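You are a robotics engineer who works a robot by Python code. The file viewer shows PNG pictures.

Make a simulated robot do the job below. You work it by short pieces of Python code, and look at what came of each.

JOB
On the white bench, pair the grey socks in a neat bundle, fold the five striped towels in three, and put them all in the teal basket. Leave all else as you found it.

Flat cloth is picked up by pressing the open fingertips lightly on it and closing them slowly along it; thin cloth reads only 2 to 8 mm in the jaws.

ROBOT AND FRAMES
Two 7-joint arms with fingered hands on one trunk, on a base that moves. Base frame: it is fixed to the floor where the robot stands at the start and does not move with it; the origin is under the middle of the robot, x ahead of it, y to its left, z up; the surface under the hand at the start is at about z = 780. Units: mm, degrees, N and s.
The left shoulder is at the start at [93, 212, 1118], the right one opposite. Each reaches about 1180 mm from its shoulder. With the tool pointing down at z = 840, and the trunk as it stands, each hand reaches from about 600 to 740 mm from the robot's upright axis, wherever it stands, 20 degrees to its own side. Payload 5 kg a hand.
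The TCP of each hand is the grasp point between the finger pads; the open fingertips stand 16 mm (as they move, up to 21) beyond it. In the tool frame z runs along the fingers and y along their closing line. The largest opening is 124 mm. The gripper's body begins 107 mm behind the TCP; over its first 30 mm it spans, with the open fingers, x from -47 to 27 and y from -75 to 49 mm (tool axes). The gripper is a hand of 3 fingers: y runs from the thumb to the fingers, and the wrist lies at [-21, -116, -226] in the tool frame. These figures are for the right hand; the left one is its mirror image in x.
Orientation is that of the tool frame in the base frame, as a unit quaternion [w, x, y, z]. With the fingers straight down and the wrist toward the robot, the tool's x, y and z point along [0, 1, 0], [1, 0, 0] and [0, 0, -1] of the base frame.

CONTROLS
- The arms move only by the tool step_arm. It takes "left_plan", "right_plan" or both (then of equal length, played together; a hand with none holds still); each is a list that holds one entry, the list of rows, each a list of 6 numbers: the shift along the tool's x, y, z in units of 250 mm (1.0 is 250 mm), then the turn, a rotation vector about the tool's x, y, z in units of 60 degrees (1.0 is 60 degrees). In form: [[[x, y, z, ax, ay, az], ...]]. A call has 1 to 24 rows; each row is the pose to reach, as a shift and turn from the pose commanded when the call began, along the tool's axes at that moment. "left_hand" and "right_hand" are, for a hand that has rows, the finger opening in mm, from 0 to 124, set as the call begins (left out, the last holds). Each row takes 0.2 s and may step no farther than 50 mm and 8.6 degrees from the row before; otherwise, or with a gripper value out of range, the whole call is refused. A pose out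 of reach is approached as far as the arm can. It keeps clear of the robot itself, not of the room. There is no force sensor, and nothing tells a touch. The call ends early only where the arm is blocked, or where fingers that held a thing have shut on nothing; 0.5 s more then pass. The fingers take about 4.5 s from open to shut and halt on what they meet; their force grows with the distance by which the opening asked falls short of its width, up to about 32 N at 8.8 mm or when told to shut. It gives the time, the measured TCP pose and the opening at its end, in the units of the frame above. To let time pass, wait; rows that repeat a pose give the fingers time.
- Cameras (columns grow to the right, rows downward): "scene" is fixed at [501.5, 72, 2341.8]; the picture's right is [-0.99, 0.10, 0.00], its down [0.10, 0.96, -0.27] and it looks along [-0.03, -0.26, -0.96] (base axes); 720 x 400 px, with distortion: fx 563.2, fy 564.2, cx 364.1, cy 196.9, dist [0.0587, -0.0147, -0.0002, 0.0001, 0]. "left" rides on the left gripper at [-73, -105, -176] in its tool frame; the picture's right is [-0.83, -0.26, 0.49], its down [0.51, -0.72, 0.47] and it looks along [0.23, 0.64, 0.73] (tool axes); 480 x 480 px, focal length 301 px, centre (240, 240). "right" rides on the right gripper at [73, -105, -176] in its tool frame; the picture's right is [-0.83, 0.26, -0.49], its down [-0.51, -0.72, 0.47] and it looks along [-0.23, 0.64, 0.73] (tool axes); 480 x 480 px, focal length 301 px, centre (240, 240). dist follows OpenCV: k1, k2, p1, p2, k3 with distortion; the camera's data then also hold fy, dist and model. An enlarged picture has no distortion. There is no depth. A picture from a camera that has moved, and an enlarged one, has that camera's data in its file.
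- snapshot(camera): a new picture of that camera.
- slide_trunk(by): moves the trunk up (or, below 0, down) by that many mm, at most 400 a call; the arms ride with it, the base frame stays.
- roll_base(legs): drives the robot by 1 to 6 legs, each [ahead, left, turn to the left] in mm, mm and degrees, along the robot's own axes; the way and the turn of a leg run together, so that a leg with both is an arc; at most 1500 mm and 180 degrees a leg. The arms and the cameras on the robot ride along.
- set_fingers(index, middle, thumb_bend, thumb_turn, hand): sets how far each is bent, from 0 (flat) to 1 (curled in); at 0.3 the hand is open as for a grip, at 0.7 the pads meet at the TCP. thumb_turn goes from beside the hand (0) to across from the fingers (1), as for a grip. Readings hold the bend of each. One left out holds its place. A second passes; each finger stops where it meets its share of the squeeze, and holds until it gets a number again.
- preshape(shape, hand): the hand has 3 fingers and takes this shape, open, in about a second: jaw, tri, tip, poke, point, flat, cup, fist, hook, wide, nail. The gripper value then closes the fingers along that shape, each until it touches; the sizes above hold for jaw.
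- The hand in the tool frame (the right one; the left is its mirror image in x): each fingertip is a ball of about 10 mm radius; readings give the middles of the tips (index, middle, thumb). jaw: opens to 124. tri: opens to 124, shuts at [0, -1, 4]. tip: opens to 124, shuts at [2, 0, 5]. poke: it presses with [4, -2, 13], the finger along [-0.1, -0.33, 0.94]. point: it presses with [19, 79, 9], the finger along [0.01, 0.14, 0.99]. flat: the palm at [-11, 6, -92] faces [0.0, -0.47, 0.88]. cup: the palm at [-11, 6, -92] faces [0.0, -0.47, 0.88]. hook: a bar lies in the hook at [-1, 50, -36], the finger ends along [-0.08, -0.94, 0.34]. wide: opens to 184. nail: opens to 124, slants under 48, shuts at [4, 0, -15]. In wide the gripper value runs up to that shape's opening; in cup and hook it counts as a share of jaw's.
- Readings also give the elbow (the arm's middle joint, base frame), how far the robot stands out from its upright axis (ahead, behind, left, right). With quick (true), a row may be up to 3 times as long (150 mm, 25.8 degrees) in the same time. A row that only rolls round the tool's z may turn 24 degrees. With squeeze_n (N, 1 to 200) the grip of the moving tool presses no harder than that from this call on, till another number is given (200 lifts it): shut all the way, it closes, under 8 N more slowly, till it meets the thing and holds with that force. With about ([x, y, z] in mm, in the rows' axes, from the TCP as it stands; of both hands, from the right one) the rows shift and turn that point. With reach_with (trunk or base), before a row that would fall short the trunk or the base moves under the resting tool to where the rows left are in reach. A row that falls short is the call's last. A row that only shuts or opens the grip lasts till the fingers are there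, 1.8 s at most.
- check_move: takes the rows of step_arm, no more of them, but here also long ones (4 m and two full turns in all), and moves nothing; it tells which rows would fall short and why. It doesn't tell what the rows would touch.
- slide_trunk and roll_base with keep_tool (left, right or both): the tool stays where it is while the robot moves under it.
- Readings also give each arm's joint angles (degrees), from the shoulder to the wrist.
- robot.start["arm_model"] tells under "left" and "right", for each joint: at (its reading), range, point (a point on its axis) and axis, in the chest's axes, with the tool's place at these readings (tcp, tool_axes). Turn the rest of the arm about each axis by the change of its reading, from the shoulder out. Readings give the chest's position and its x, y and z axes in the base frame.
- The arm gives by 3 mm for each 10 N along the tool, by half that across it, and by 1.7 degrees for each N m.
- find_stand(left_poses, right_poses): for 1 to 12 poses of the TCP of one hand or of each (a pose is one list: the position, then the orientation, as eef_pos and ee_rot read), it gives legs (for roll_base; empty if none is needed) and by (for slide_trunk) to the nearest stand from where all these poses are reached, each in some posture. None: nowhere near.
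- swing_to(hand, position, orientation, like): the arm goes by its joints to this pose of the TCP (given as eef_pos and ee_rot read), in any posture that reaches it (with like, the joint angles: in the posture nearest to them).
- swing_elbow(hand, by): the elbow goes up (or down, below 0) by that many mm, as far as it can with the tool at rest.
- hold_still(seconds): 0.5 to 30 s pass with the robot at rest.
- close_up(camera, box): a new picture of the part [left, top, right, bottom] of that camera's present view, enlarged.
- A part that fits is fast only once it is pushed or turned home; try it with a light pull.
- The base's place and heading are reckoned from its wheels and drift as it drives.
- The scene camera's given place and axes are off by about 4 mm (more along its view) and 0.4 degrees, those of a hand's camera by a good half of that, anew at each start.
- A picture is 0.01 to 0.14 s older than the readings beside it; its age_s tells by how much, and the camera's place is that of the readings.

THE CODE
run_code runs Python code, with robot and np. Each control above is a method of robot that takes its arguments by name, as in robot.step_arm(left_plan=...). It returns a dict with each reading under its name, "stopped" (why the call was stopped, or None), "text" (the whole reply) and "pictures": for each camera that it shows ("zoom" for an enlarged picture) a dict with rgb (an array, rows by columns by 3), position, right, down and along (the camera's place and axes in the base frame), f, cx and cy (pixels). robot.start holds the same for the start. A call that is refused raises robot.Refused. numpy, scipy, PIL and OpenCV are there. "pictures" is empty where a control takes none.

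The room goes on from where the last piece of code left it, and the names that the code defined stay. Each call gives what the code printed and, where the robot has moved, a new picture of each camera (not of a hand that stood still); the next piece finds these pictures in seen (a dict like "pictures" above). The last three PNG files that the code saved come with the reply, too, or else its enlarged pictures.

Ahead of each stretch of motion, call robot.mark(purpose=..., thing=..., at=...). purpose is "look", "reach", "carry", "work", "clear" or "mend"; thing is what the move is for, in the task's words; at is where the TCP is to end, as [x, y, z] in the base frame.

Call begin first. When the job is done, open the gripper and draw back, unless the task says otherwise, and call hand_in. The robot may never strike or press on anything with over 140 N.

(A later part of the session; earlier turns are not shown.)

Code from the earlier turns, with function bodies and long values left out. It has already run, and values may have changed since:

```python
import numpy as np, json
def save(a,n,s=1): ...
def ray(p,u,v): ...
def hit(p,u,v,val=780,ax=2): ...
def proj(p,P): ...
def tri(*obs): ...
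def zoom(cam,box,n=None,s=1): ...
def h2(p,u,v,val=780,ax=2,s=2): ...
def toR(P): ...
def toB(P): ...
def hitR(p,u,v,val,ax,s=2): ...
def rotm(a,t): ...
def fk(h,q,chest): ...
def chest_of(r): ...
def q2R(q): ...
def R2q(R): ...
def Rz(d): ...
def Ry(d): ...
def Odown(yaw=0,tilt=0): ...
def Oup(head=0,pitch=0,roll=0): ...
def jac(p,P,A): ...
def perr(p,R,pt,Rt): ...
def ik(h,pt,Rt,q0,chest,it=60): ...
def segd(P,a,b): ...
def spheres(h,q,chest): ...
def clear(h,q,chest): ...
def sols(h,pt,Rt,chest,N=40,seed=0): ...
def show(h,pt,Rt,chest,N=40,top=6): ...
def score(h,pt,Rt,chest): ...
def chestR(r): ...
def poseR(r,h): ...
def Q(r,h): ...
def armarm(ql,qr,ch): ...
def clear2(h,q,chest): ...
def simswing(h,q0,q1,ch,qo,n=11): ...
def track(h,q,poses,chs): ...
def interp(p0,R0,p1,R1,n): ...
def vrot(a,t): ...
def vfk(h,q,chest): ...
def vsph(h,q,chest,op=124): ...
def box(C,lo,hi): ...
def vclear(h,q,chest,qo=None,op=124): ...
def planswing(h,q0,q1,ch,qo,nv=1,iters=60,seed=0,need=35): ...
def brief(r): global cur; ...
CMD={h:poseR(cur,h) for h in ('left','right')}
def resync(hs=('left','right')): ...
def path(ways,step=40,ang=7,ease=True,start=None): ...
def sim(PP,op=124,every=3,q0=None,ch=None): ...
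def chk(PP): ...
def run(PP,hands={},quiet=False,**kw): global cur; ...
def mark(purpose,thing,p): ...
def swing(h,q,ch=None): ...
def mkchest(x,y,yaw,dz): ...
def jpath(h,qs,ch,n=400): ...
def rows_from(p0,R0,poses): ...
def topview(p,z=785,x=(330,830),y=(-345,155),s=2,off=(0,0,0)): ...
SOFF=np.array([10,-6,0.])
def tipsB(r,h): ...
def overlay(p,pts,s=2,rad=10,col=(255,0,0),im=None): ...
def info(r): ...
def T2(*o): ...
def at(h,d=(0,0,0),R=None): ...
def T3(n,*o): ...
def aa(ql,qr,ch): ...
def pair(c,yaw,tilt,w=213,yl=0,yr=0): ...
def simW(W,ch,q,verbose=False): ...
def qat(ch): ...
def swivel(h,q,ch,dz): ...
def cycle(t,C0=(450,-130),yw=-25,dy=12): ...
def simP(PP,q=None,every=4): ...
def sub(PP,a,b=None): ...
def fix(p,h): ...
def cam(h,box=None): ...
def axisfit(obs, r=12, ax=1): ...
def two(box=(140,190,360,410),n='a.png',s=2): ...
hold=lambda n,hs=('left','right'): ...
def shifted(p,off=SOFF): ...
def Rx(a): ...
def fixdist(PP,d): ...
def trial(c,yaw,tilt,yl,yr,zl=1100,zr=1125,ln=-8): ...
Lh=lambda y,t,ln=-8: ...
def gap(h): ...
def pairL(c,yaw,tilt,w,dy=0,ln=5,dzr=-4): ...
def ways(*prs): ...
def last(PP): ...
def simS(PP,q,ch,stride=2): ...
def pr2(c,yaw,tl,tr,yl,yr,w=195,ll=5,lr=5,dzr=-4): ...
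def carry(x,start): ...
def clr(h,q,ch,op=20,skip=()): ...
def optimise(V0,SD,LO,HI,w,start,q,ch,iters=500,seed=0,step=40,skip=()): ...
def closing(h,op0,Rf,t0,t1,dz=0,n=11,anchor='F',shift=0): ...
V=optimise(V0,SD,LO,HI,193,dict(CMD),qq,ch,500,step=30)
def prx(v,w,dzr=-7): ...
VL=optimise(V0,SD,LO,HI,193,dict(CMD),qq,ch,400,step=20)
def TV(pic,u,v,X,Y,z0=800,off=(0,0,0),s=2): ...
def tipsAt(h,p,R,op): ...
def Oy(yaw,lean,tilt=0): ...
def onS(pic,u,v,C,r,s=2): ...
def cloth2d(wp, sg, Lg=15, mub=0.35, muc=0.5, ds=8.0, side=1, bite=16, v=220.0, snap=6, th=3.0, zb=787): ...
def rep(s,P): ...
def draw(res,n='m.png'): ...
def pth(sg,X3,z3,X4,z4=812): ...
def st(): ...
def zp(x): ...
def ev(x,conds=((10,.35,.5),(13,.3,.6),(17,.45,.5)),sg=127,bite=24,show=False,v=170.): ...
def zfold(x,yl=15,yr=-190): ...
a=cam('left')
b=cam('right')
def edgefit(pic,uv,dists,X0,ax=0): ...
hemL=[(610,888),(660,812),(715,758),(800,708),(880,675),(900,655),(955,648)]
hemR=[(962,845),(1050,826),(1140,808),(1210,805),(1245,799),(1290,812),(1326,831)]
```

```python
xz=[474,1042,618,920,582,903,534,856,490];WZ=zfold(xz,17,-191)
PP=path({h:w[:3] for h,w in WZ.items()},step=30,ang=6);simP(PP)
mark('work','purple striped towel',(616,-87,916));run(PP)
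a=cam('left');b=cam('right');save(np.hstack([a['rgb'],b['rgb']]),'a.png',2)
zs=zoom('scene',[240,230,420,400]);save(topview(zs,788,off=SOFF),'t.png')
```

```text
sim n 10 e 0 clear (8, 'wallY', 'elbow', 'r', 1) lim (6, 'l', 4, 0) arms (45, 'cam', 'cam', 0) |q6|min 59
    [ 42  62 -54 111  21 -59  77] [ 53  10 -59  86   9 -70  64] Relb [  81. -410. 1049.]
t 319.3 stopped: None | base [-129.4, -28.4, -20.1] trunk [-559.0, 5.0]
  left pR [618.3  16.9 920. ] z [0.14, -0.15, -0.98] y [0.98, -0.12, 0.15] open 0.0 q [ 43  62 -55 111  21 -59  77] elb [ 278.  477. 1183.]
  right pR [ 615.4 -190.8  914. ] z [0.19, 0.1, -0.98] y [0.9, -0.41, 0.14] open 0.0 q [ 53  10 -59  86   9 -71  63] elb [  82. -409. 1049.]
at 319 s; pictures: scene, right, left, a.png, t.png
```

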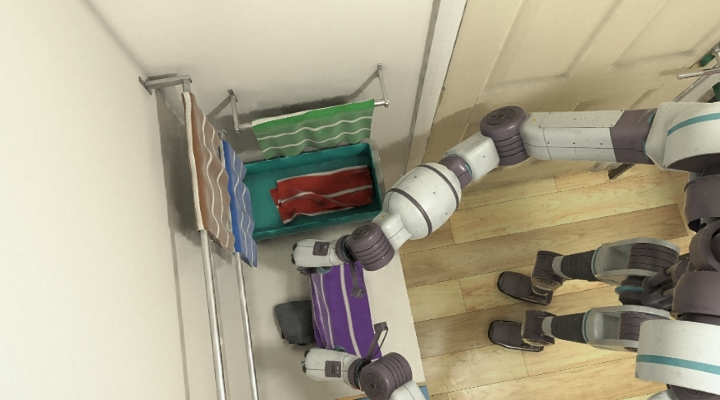

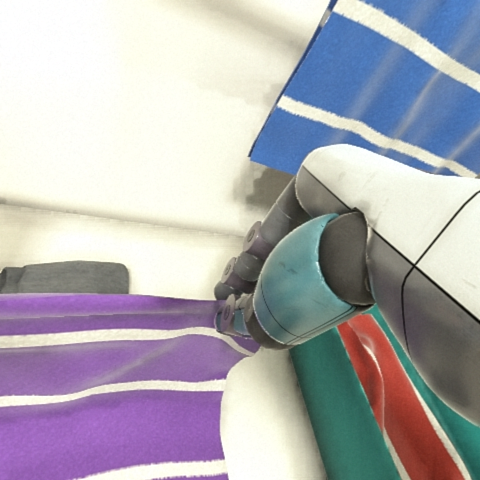

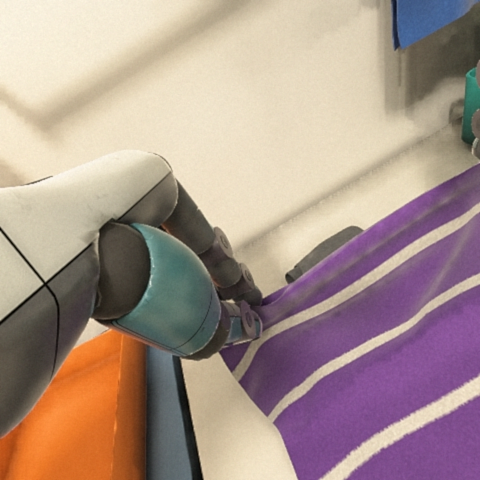

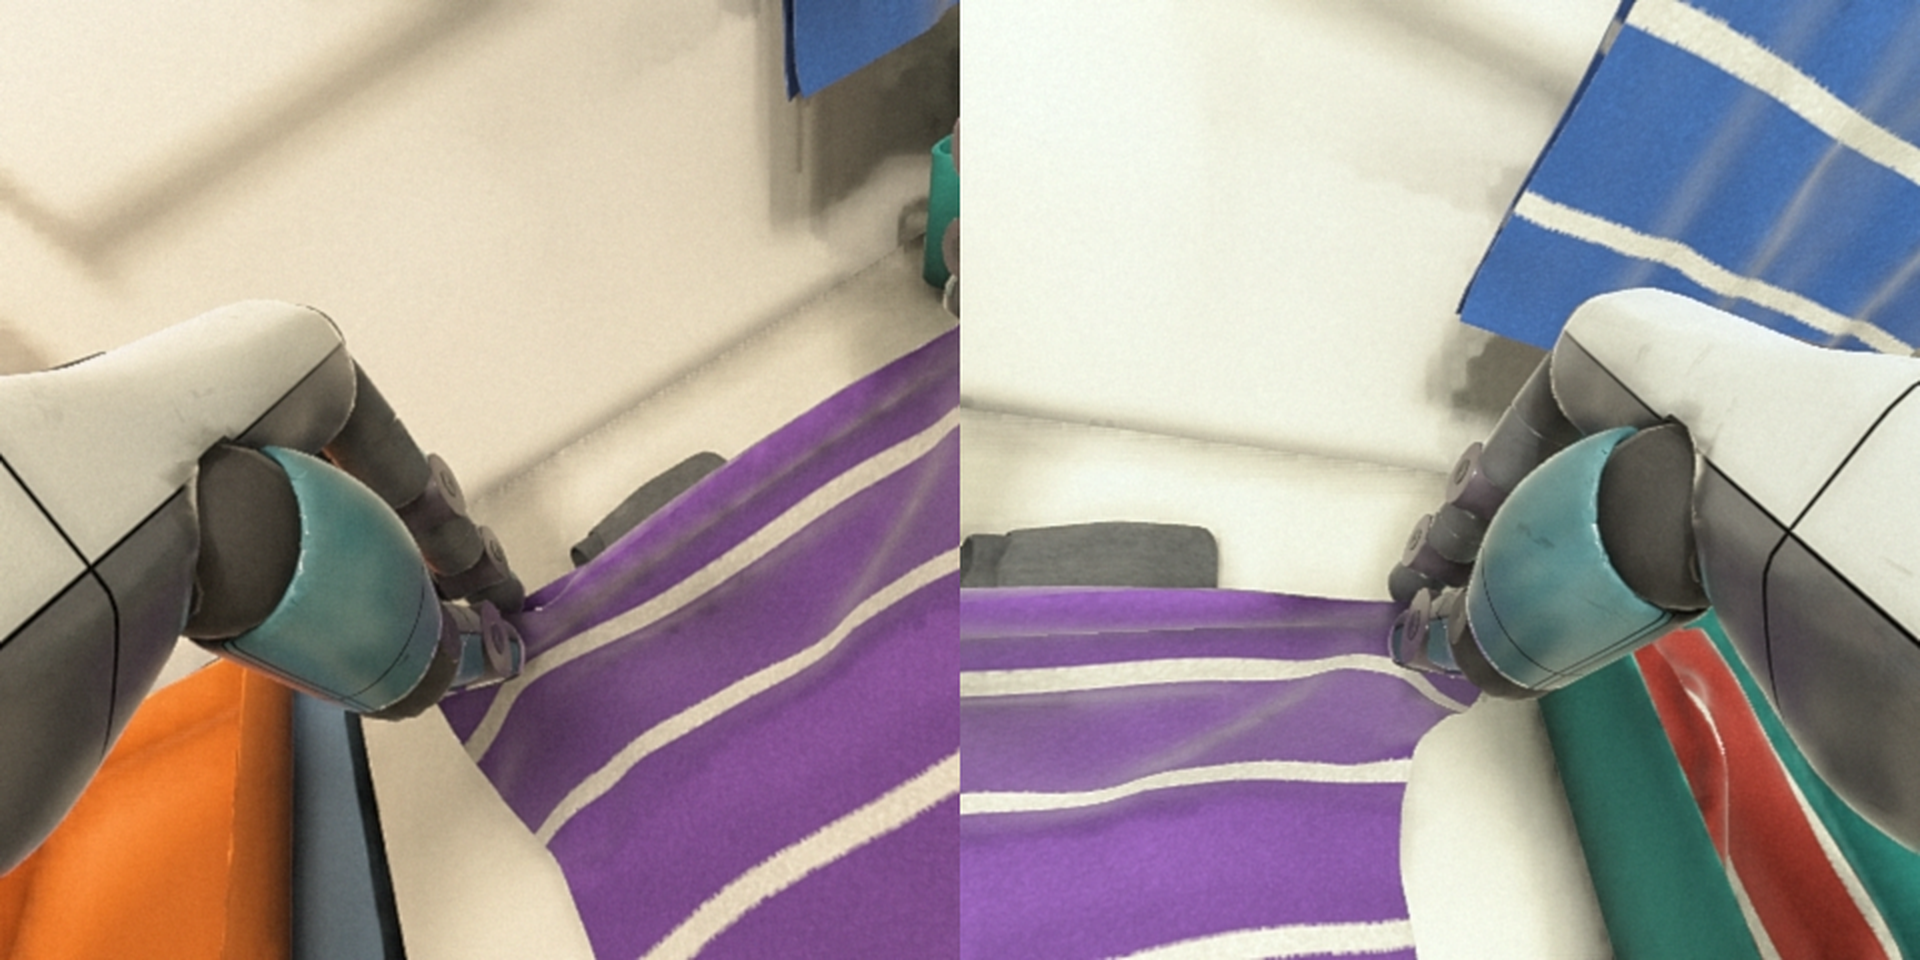

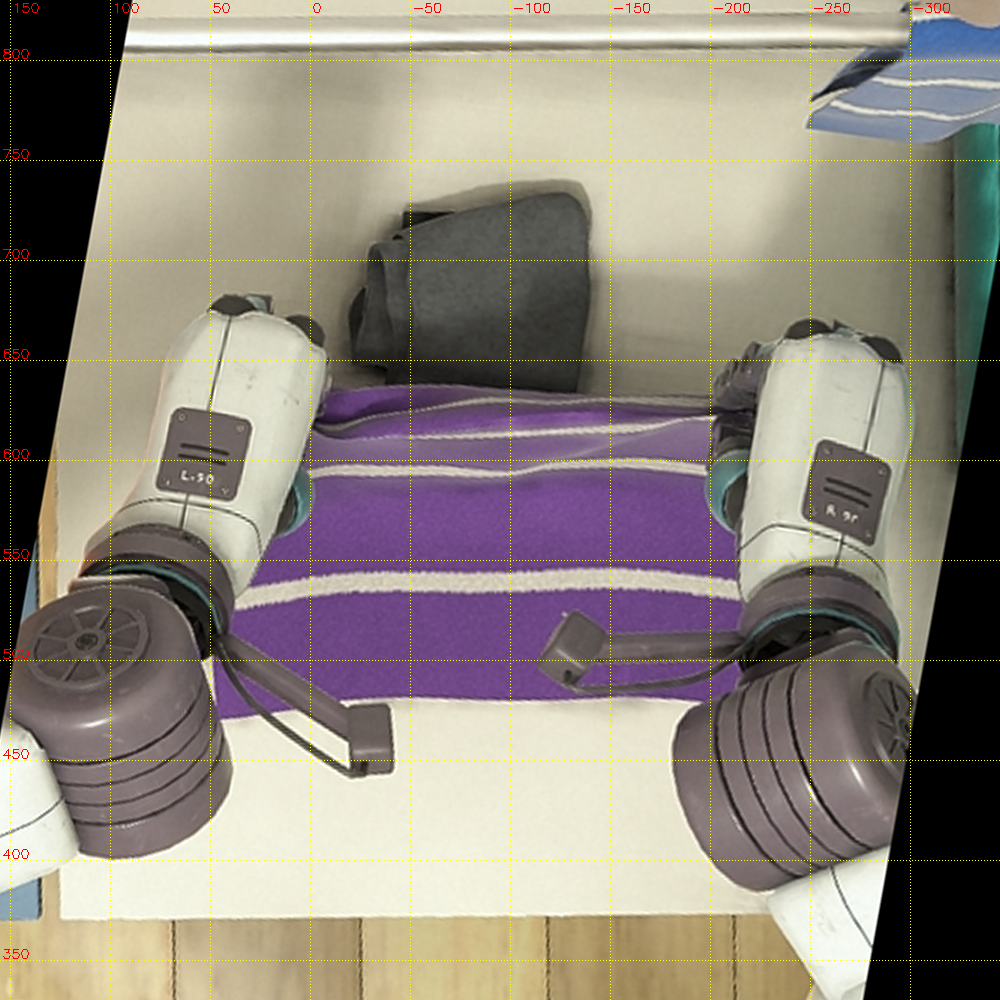

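```python
xz=[474,1042,618,920,592,903,547,856,504];WZ=zfold(xz,17,-190)
PP=path({h:w[3:] for h,w in WZ.items()},step=22,ang=6);simP(PP)
mark('work','purple striped towel',(503,-87,805));run(PP)
a=cam('left');b=cam('right');save(np.hstack([a['rgb'],b['rgb']]),'a.png',2)
zs=zoom('scene',[240,230,420,400]);save(topview(zs,792,off=SOFF),'t.png')
```

```text
sim n 10 e 0 clear (44, 'wallY', 'elbow', 'r', 8) lim (29, 'l', 4, 6) arms (38, 'cam', 'cam', 5) |q6|min 59
    [ 34  60 -60 115  14 -62  83] [ 44  17 -63  93  10 -70  62] Relb [   3. -434. 1007.]
t 321.9 stopped: None | base [-129.4, -28.4, -20.1] trunk [-559.0, 5.0]
  left pR [503.5  16.6 807.4] z [0.02, -0.09, -1.0] y [0.99, -0.14, 0.03] open 0.0 q [ 34  60 -60 115  14 -62  83] elb [ 250.  478. 1145.]
  right pR [ 501.3 -189.8  801.9] z [0.05, 0.09, -0.99] y [0.94, -0.34, 0.02] open 0.0 q [ 44  17 -64  93  10 -71  62] elb [   5. -435. 1009.]
at 322 s; pictures: scene, right, left, a.png, t.png
```

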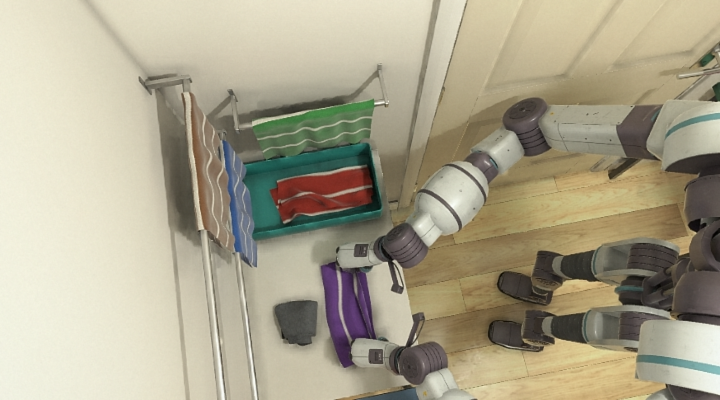

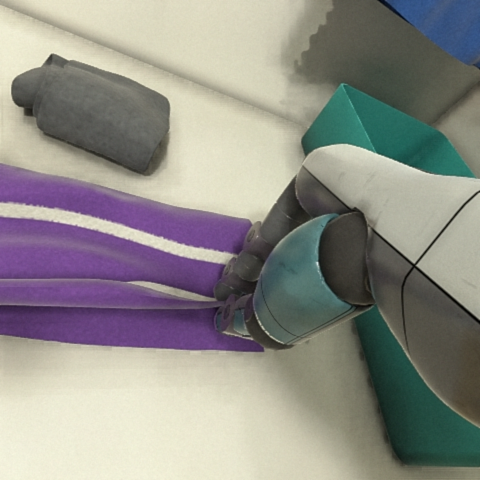

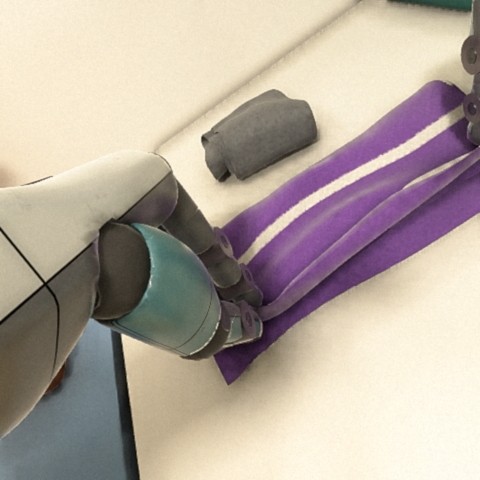

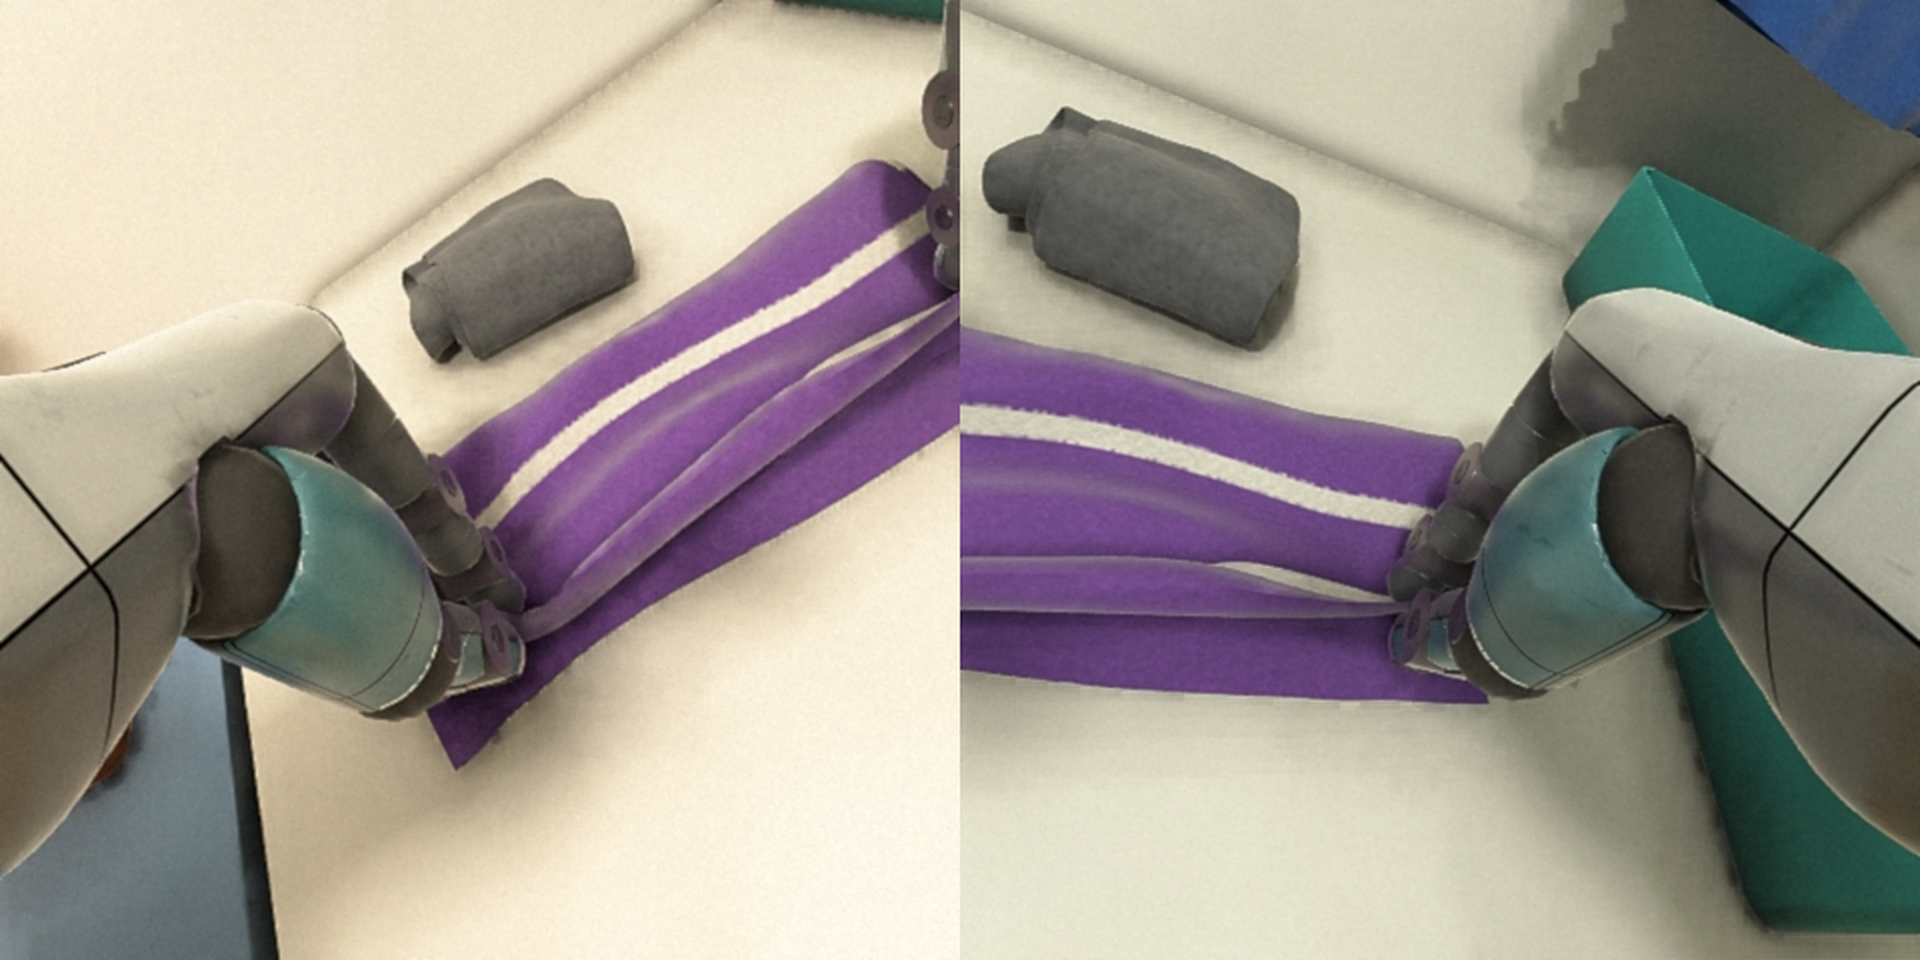

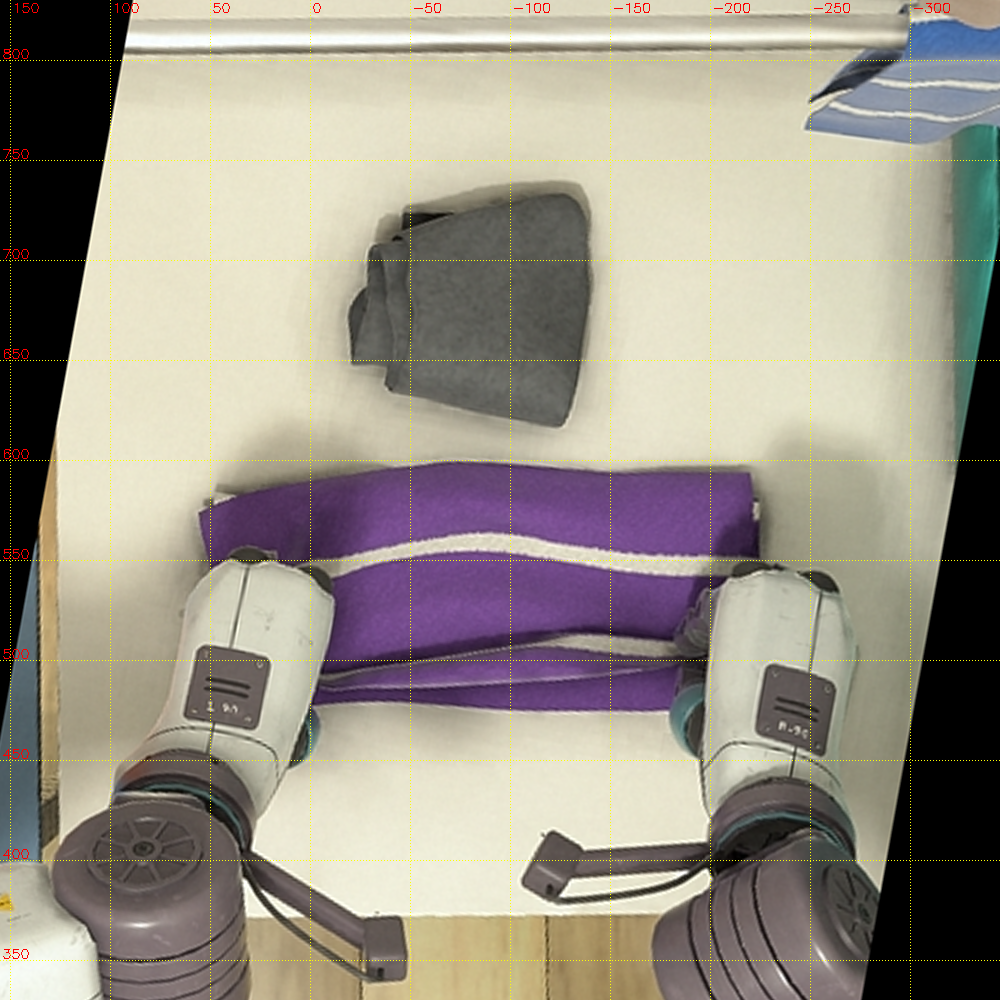

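```python
print(np.round(V).astype(int).tolist());print(np.round(VL).astype(int).tolist())
W={'left':[((504,15,809),Lh(-7,2,-4)),((504,13,808),Lh(-6,3,-2))],'right':[((502,-187,802),Oy(-17,4,2)),((503,-182,800),Oy(-11,2,3))]}
PP=path(W,step=4,ang=2.2);print(len(PP['left']));simP(PP)
mark('reach','purple striped towel',(503,-85,803));run(PP,hands={'left':44,'right':44});st()
a=cam('left');b=cam('right');save(np.hstack([a['rgb'],b['rgb']]),'a.png',2)
save(np.hstack([topview(a,789,x=(430,630),y=(-100,100),s=4),topview(b,781,x=(430,630),y=(-280,-80),s=4)]),'t.png')
```

```text
[[551, -206, 1008, -50, 16, 42, 1, 6, -1, 10], [553, -360, 1012, -87, 42, 32, 13, 17, 10, 22], [546, -467, 905, -90, 40, 49, 21, 19, 9, 5], [546, -390, 808, -90, -8, 1, 16, 11, -1, -4]]
[[546, -437, 922, -90, 45, 50, 13, 21, 3, 15], [546, -487, 914, -90, 53, 45, 16, 19, 8, 9], [546, -455, 893, -90, 32, 35, 18, 15, 8, 10], [546, -418, 853, -90, 10, 11, 18, 14, 5, 1], [546, -390, 814, -90, -8, -4, 17, 14, -1, -1]]
7
sim n 7 e 0 clear (35, 'wallY', 'elbow', 'r', 5) lim (29, 'l', 4, 0) arms (13, 'cam', 'cam', 6) |q6|min 62
    [ 34  58 -60 115  11 -68  84] [ 46  18 -67  93  11 -67  56] Relb [  12. -443. 1018.]
t 323.7 stopped: None | base [-129.4, -28.3, -20.1] trunk [-559.0, 5.0]
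  left pR [504.3  13.  808.2] z [0.05, -0.04, -1.0] y [0.99, -0.1, 0.05] open 44.2 q [ 34  58 -60 115  11 -67  84] elb [ 253.  467. 1133.]
  right pR [ 503.4 -182.6  800.7] z [0.06, 0.03, -1.0] y [0.98, -0.19, 0.05] open 43.8 q [ 46  18 -66  93  11 -67  55] elb [  11. -442. 1017.]
left [504.  13. 808.] [ 0.3 -0.   0.2] [[-9.5, 32.1, 5.4], [16.5, 30.5, 4.8], [0.2, -32.8, 3.0]] [-0.2  0.3 -0.1] [65.7 65.4]
right [ 503. -182.  800.] [ 0.4 -0.6  0.7] [[8.6, 31.6, 5.0], [-16.0, 30.4, 5.5], [-0.6, -34.0, 3.3]] [ 0.1  0.1 -0. ] [66.3 66.3]
at 324 s; pictures: scene, right, left, a.png, t.png
```

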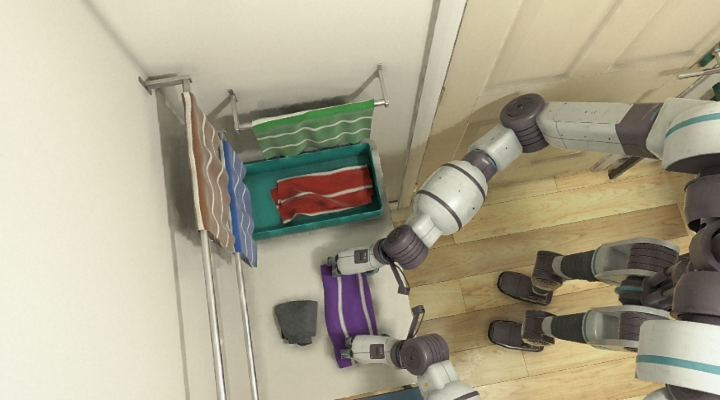

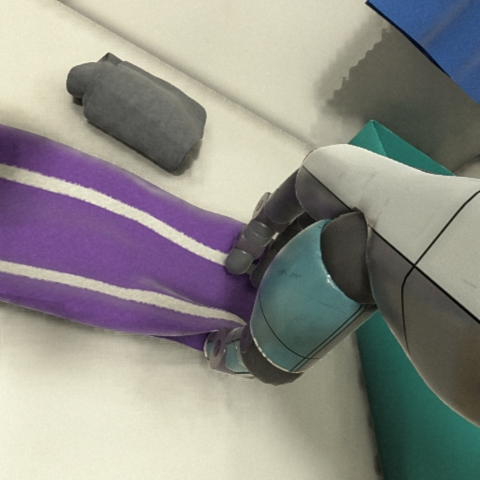

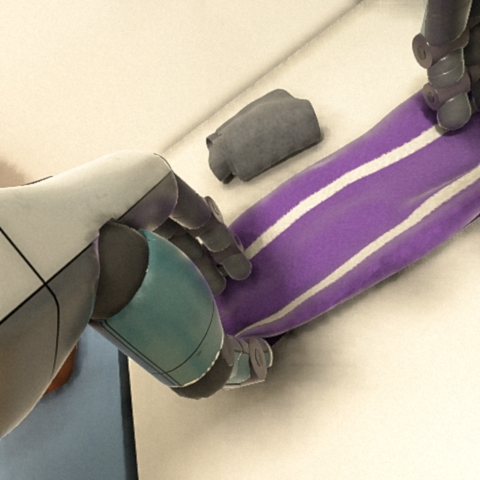

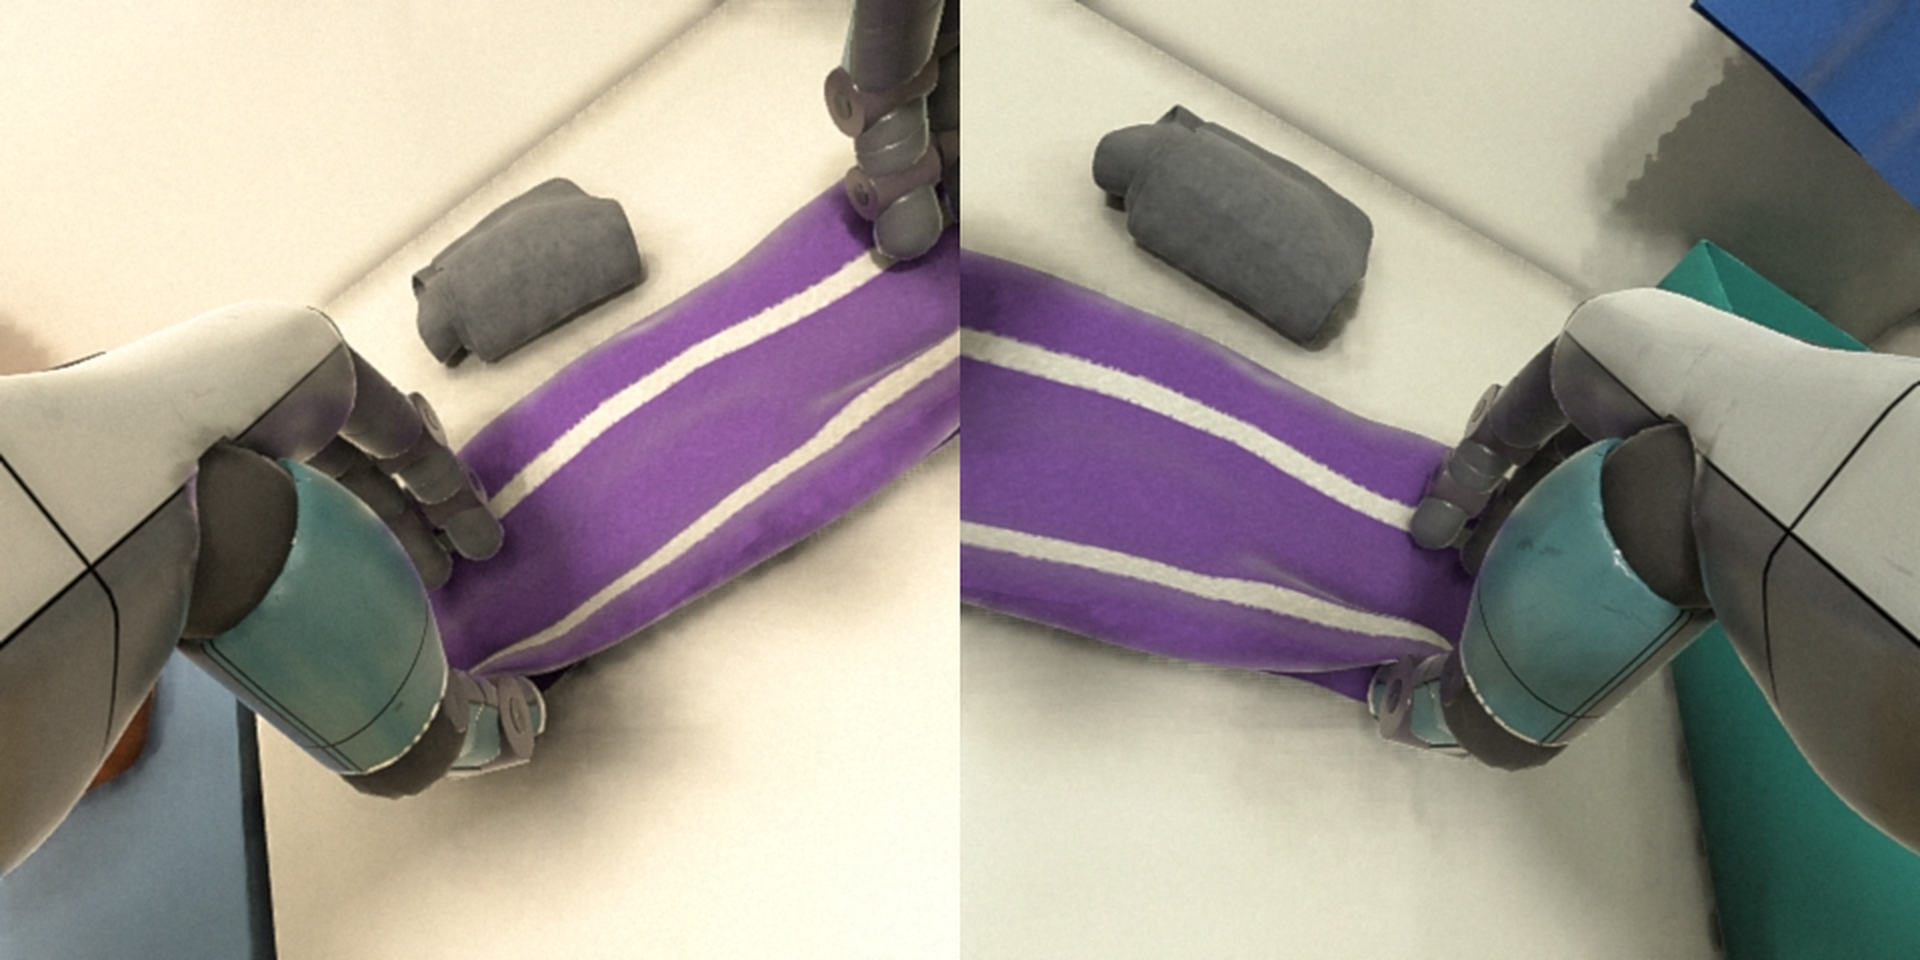

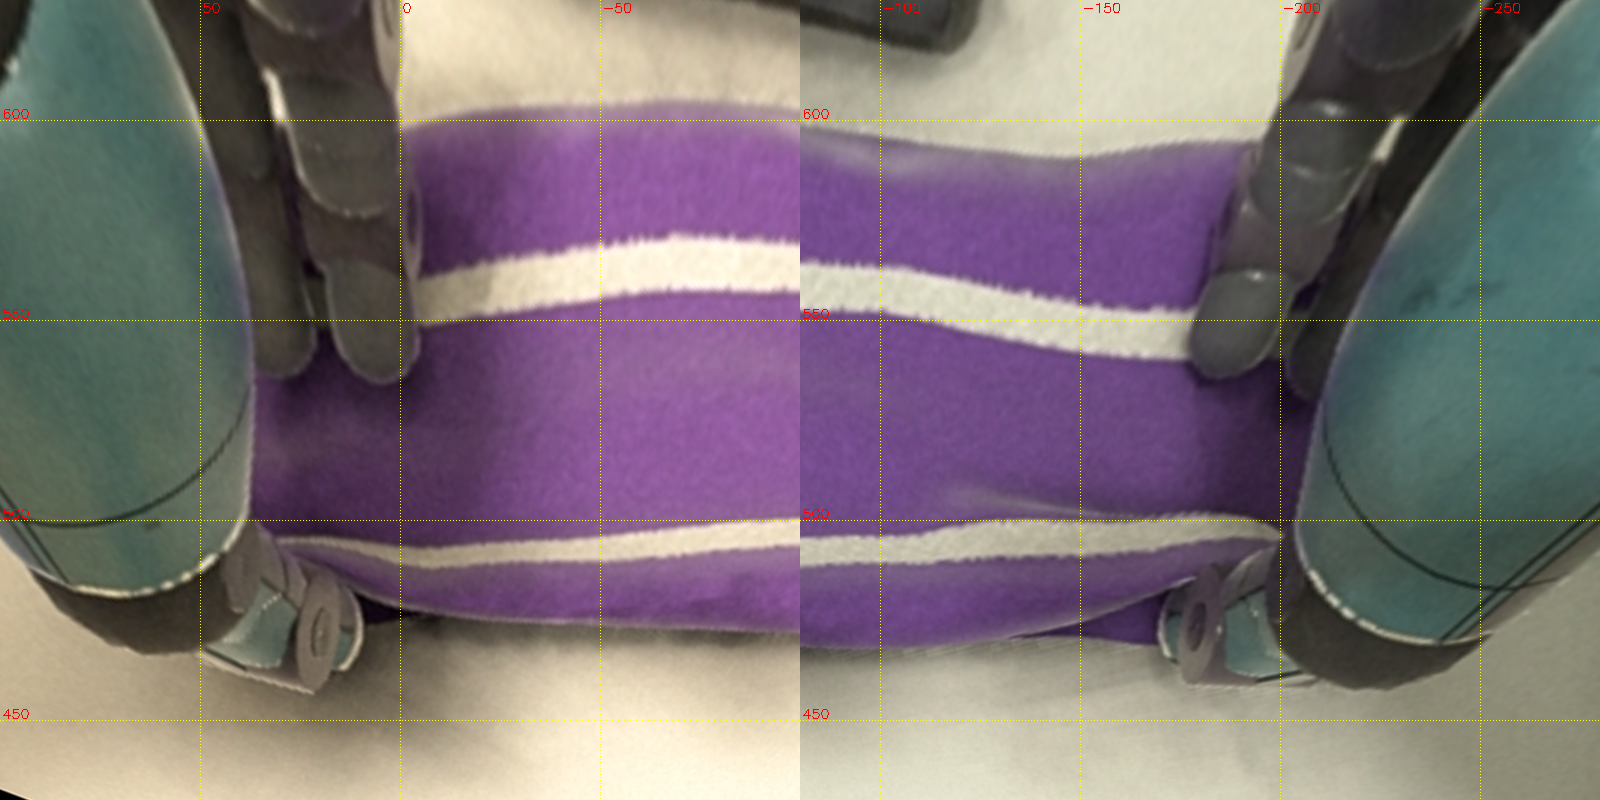

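```python
W={'left':[((509,13,804),Lh(-6,3.5,-2)),((509,13,800.5),Lh(-6,3.5,-2))],'right':[((507,-182,796),Oy(-11,2,3.5)),((507,-182,792.5),Oy(-11,2,3.5))]}
run(path(W,step=5),quiet=True);st();a,b=two((150,210,330,420))
```

```text
left [509.   13.  800.5] [-0.2  0.4  1.7] [[-9.5, 32.1, 5.4], [16.5, 30.5, 4.8], [0.2, -32.8, 3.0]] [ 0.2  0.3 -0.1] [65.7 65.4]
right [ 507.  -182.   792.5] [ 0.3 -0.3  2.6] [[8.6, 31.6, 5.0], [-16.0, 30.4, 5.5], [0.1, -31.8, 3.2]] [ 0.2  0.2 -0. ] [64.  64.3]
at 324 s; pictures: scene, right, left, a.png
```

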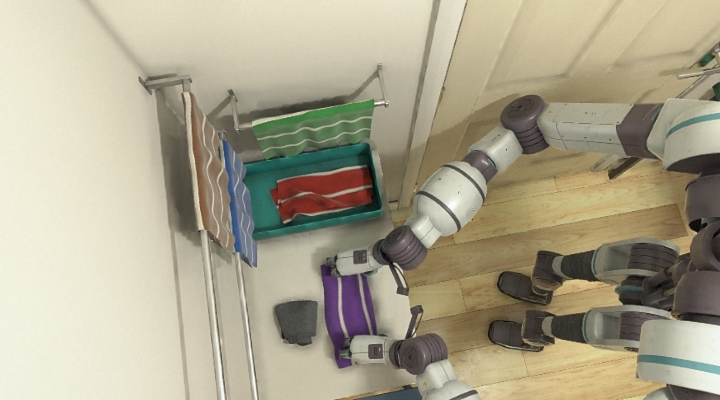

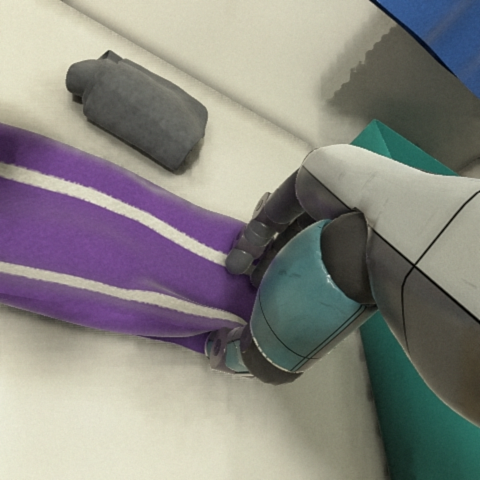

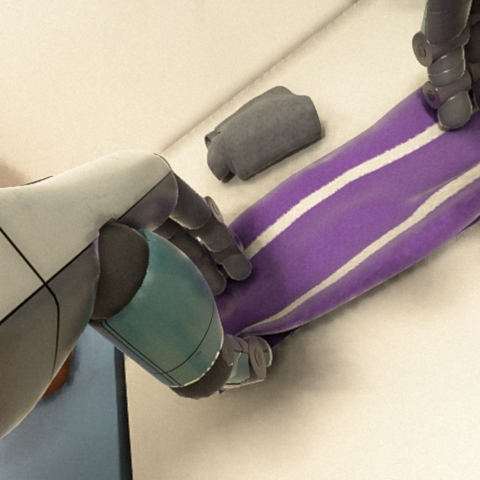

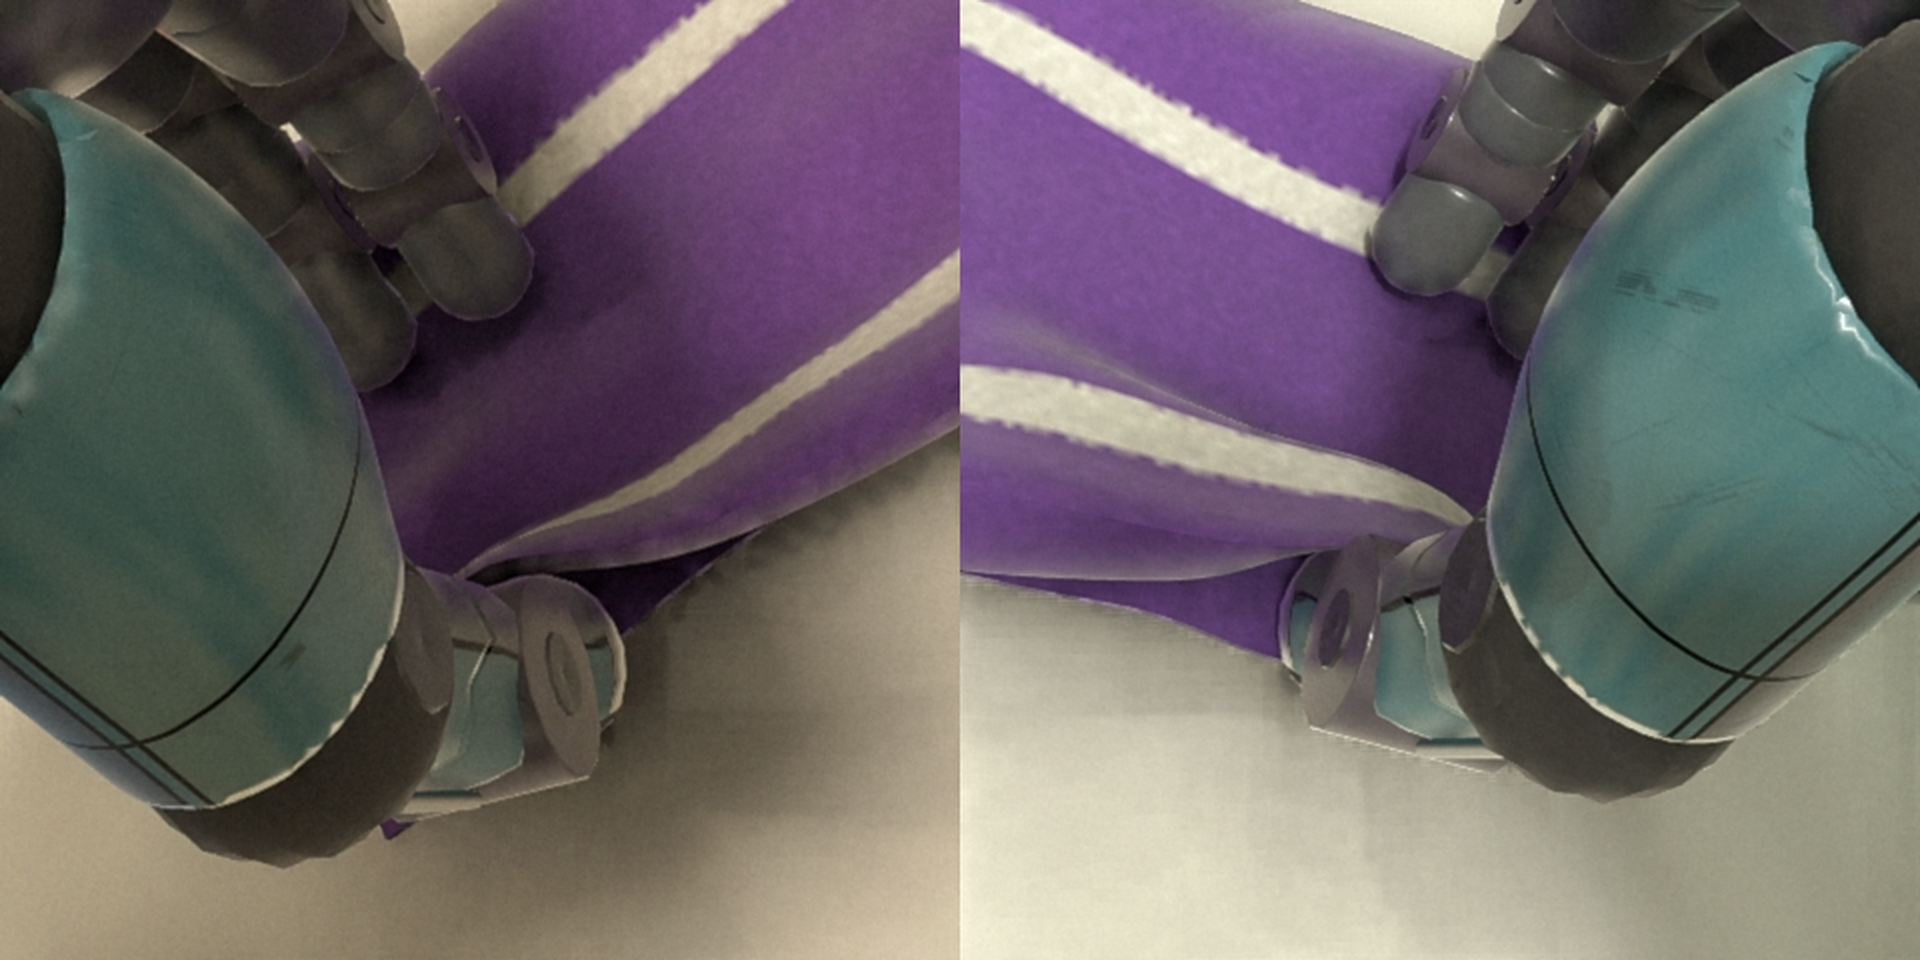

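```python
PP={'left':closing('left',44,lambda t:Lh(-6,t,-2),3.5,2.5,dz=0,n=10),'right':closing('right',44,lambda t:Oy(-11,2,t),3.5,2.5,dz=.6,n=10)}
PP={h:PP[h]+[PP[h][-1]]*2 for h in PP}
run(PP,hands={'left':0,'right':0},squeeze_n=6,quiet=True);st();a,b=two((130,200,350,430))
```

```text
left [527.9  11.1 802. ] [-0.3 -0.   0.5] [[-8.9, 5.8, 4.0], [15.0, 8.4, 4.3], [-1.1, -16.0, 3.1]] [ 0.2 -0.  -0.1] [23.2 29.3]
right [ 525.7 -185.7  794.5] [ 0.2 -0.3  1.4] [[8.2, 6.2, 6.1], [-15.0, 6.1, 4.9], [-0.8, -13.3, 4.9]] [0.2 0.1 0.1] [21.5 24. ]
at 329 s; pictures: scene, right, left, a.png
```

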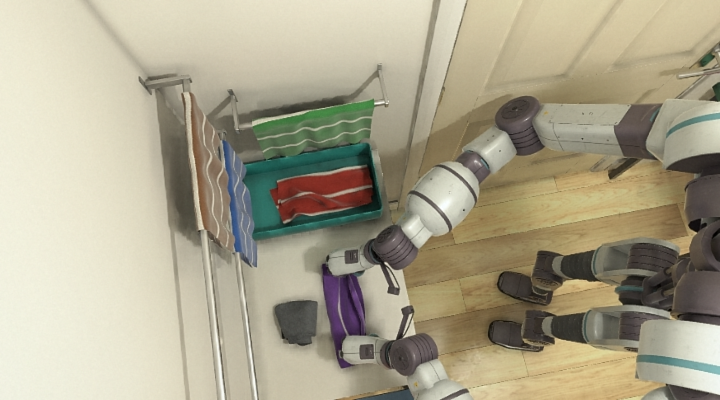

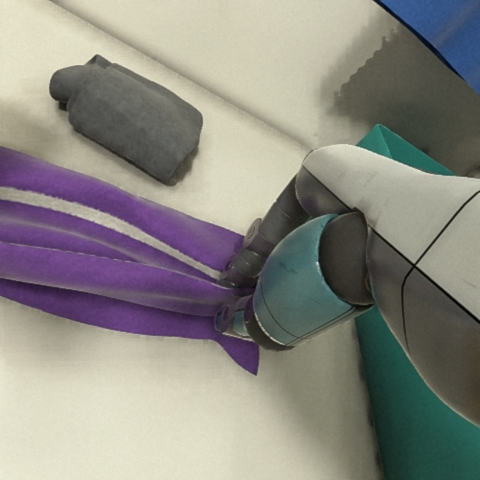

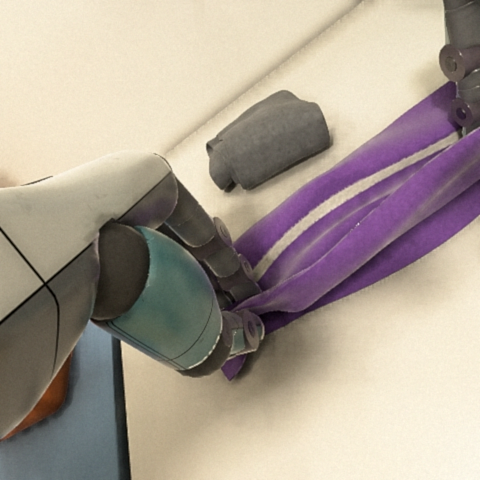

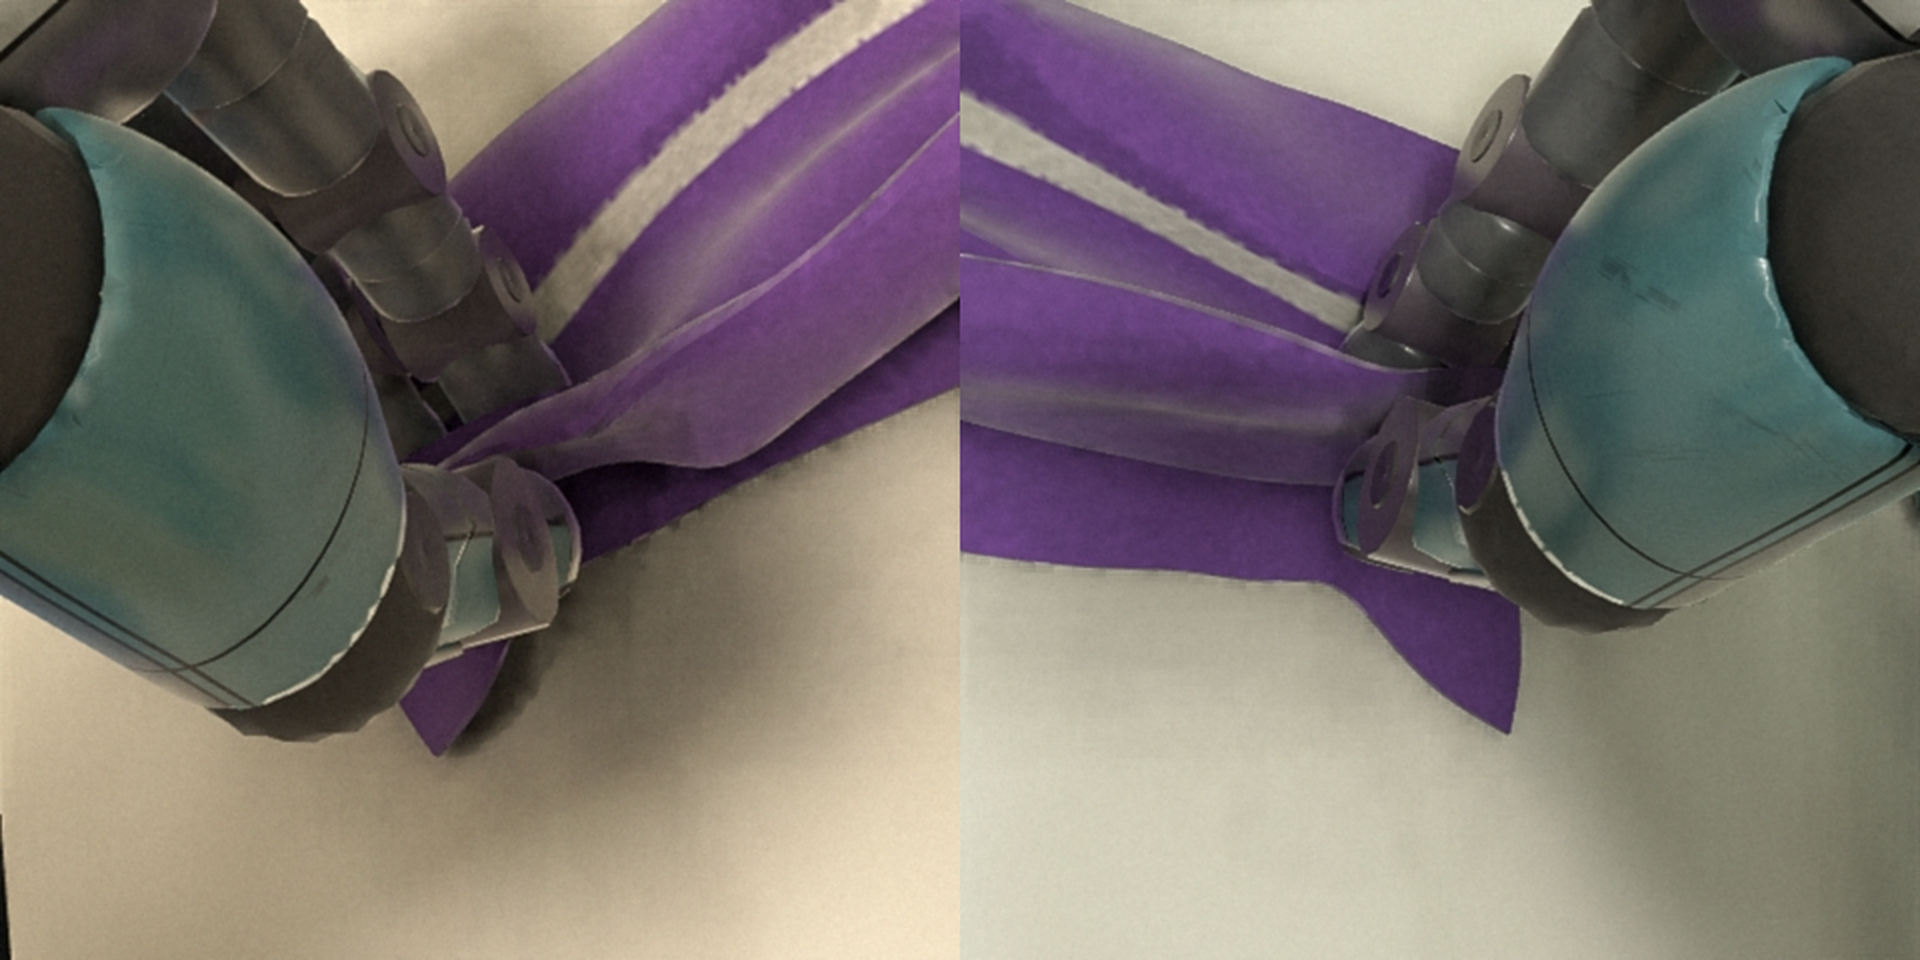

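```python
mark('carry','purple striped towel',(546,-390,828))
W={'left':[((530,11,815),Lh(-6,3,-2)),((540,12,855),Lh(-6,6,-3))],'right':[((528,-185,807),Oy(-11,2,3)),((536,-183,848),Oy(-12,4,8))]}
P0={h:[at(h,(0,0,0)),at(h,(0,0,2)),at(h,(0,0,5))] for h in CMD};P1=path(W,step=16,ang=6,start=last(P0));PP={h:P0[h]+P1[h] for h in CMD};simP(PP)
run(PP,hands={'left':0,'right':0},squeeze_n=14,quiet=True);st();a,b=two((130,200,400,470))
```

```text
sim n 9 e 0 clear (35, 'wallY', 'elbow', 'r', 7) lim (28, 'l', 4, 8) arms (14, 'cam', 'cam', 3) |q6|min 65
    [ 37  59 -57 116  13 -67  82] [ 48  17 -65  94   9 -66  58] Relb [  25. -443. 1027.]
left [540.  12. 855.] [ 0.6 -0.1  0.2] [[-8.9, 5.8, 4.0], [15.0, 6.5, 5.1], [-0.9, -14.8, 2.7]] [ 0.2  0.1 -0.1] [22.1 26.7]
right [ 536. -183.  848.] [ 0.6 -0.2  0.6] [[8.2, 6.2, 6.1], [-15.6, 6.1, 4.9], [-1.3, -12.2, 4.7]] [0.  0.  0.2] [20.8 23.2]
at 332 s; pictures: scene, right, left, a.png
```

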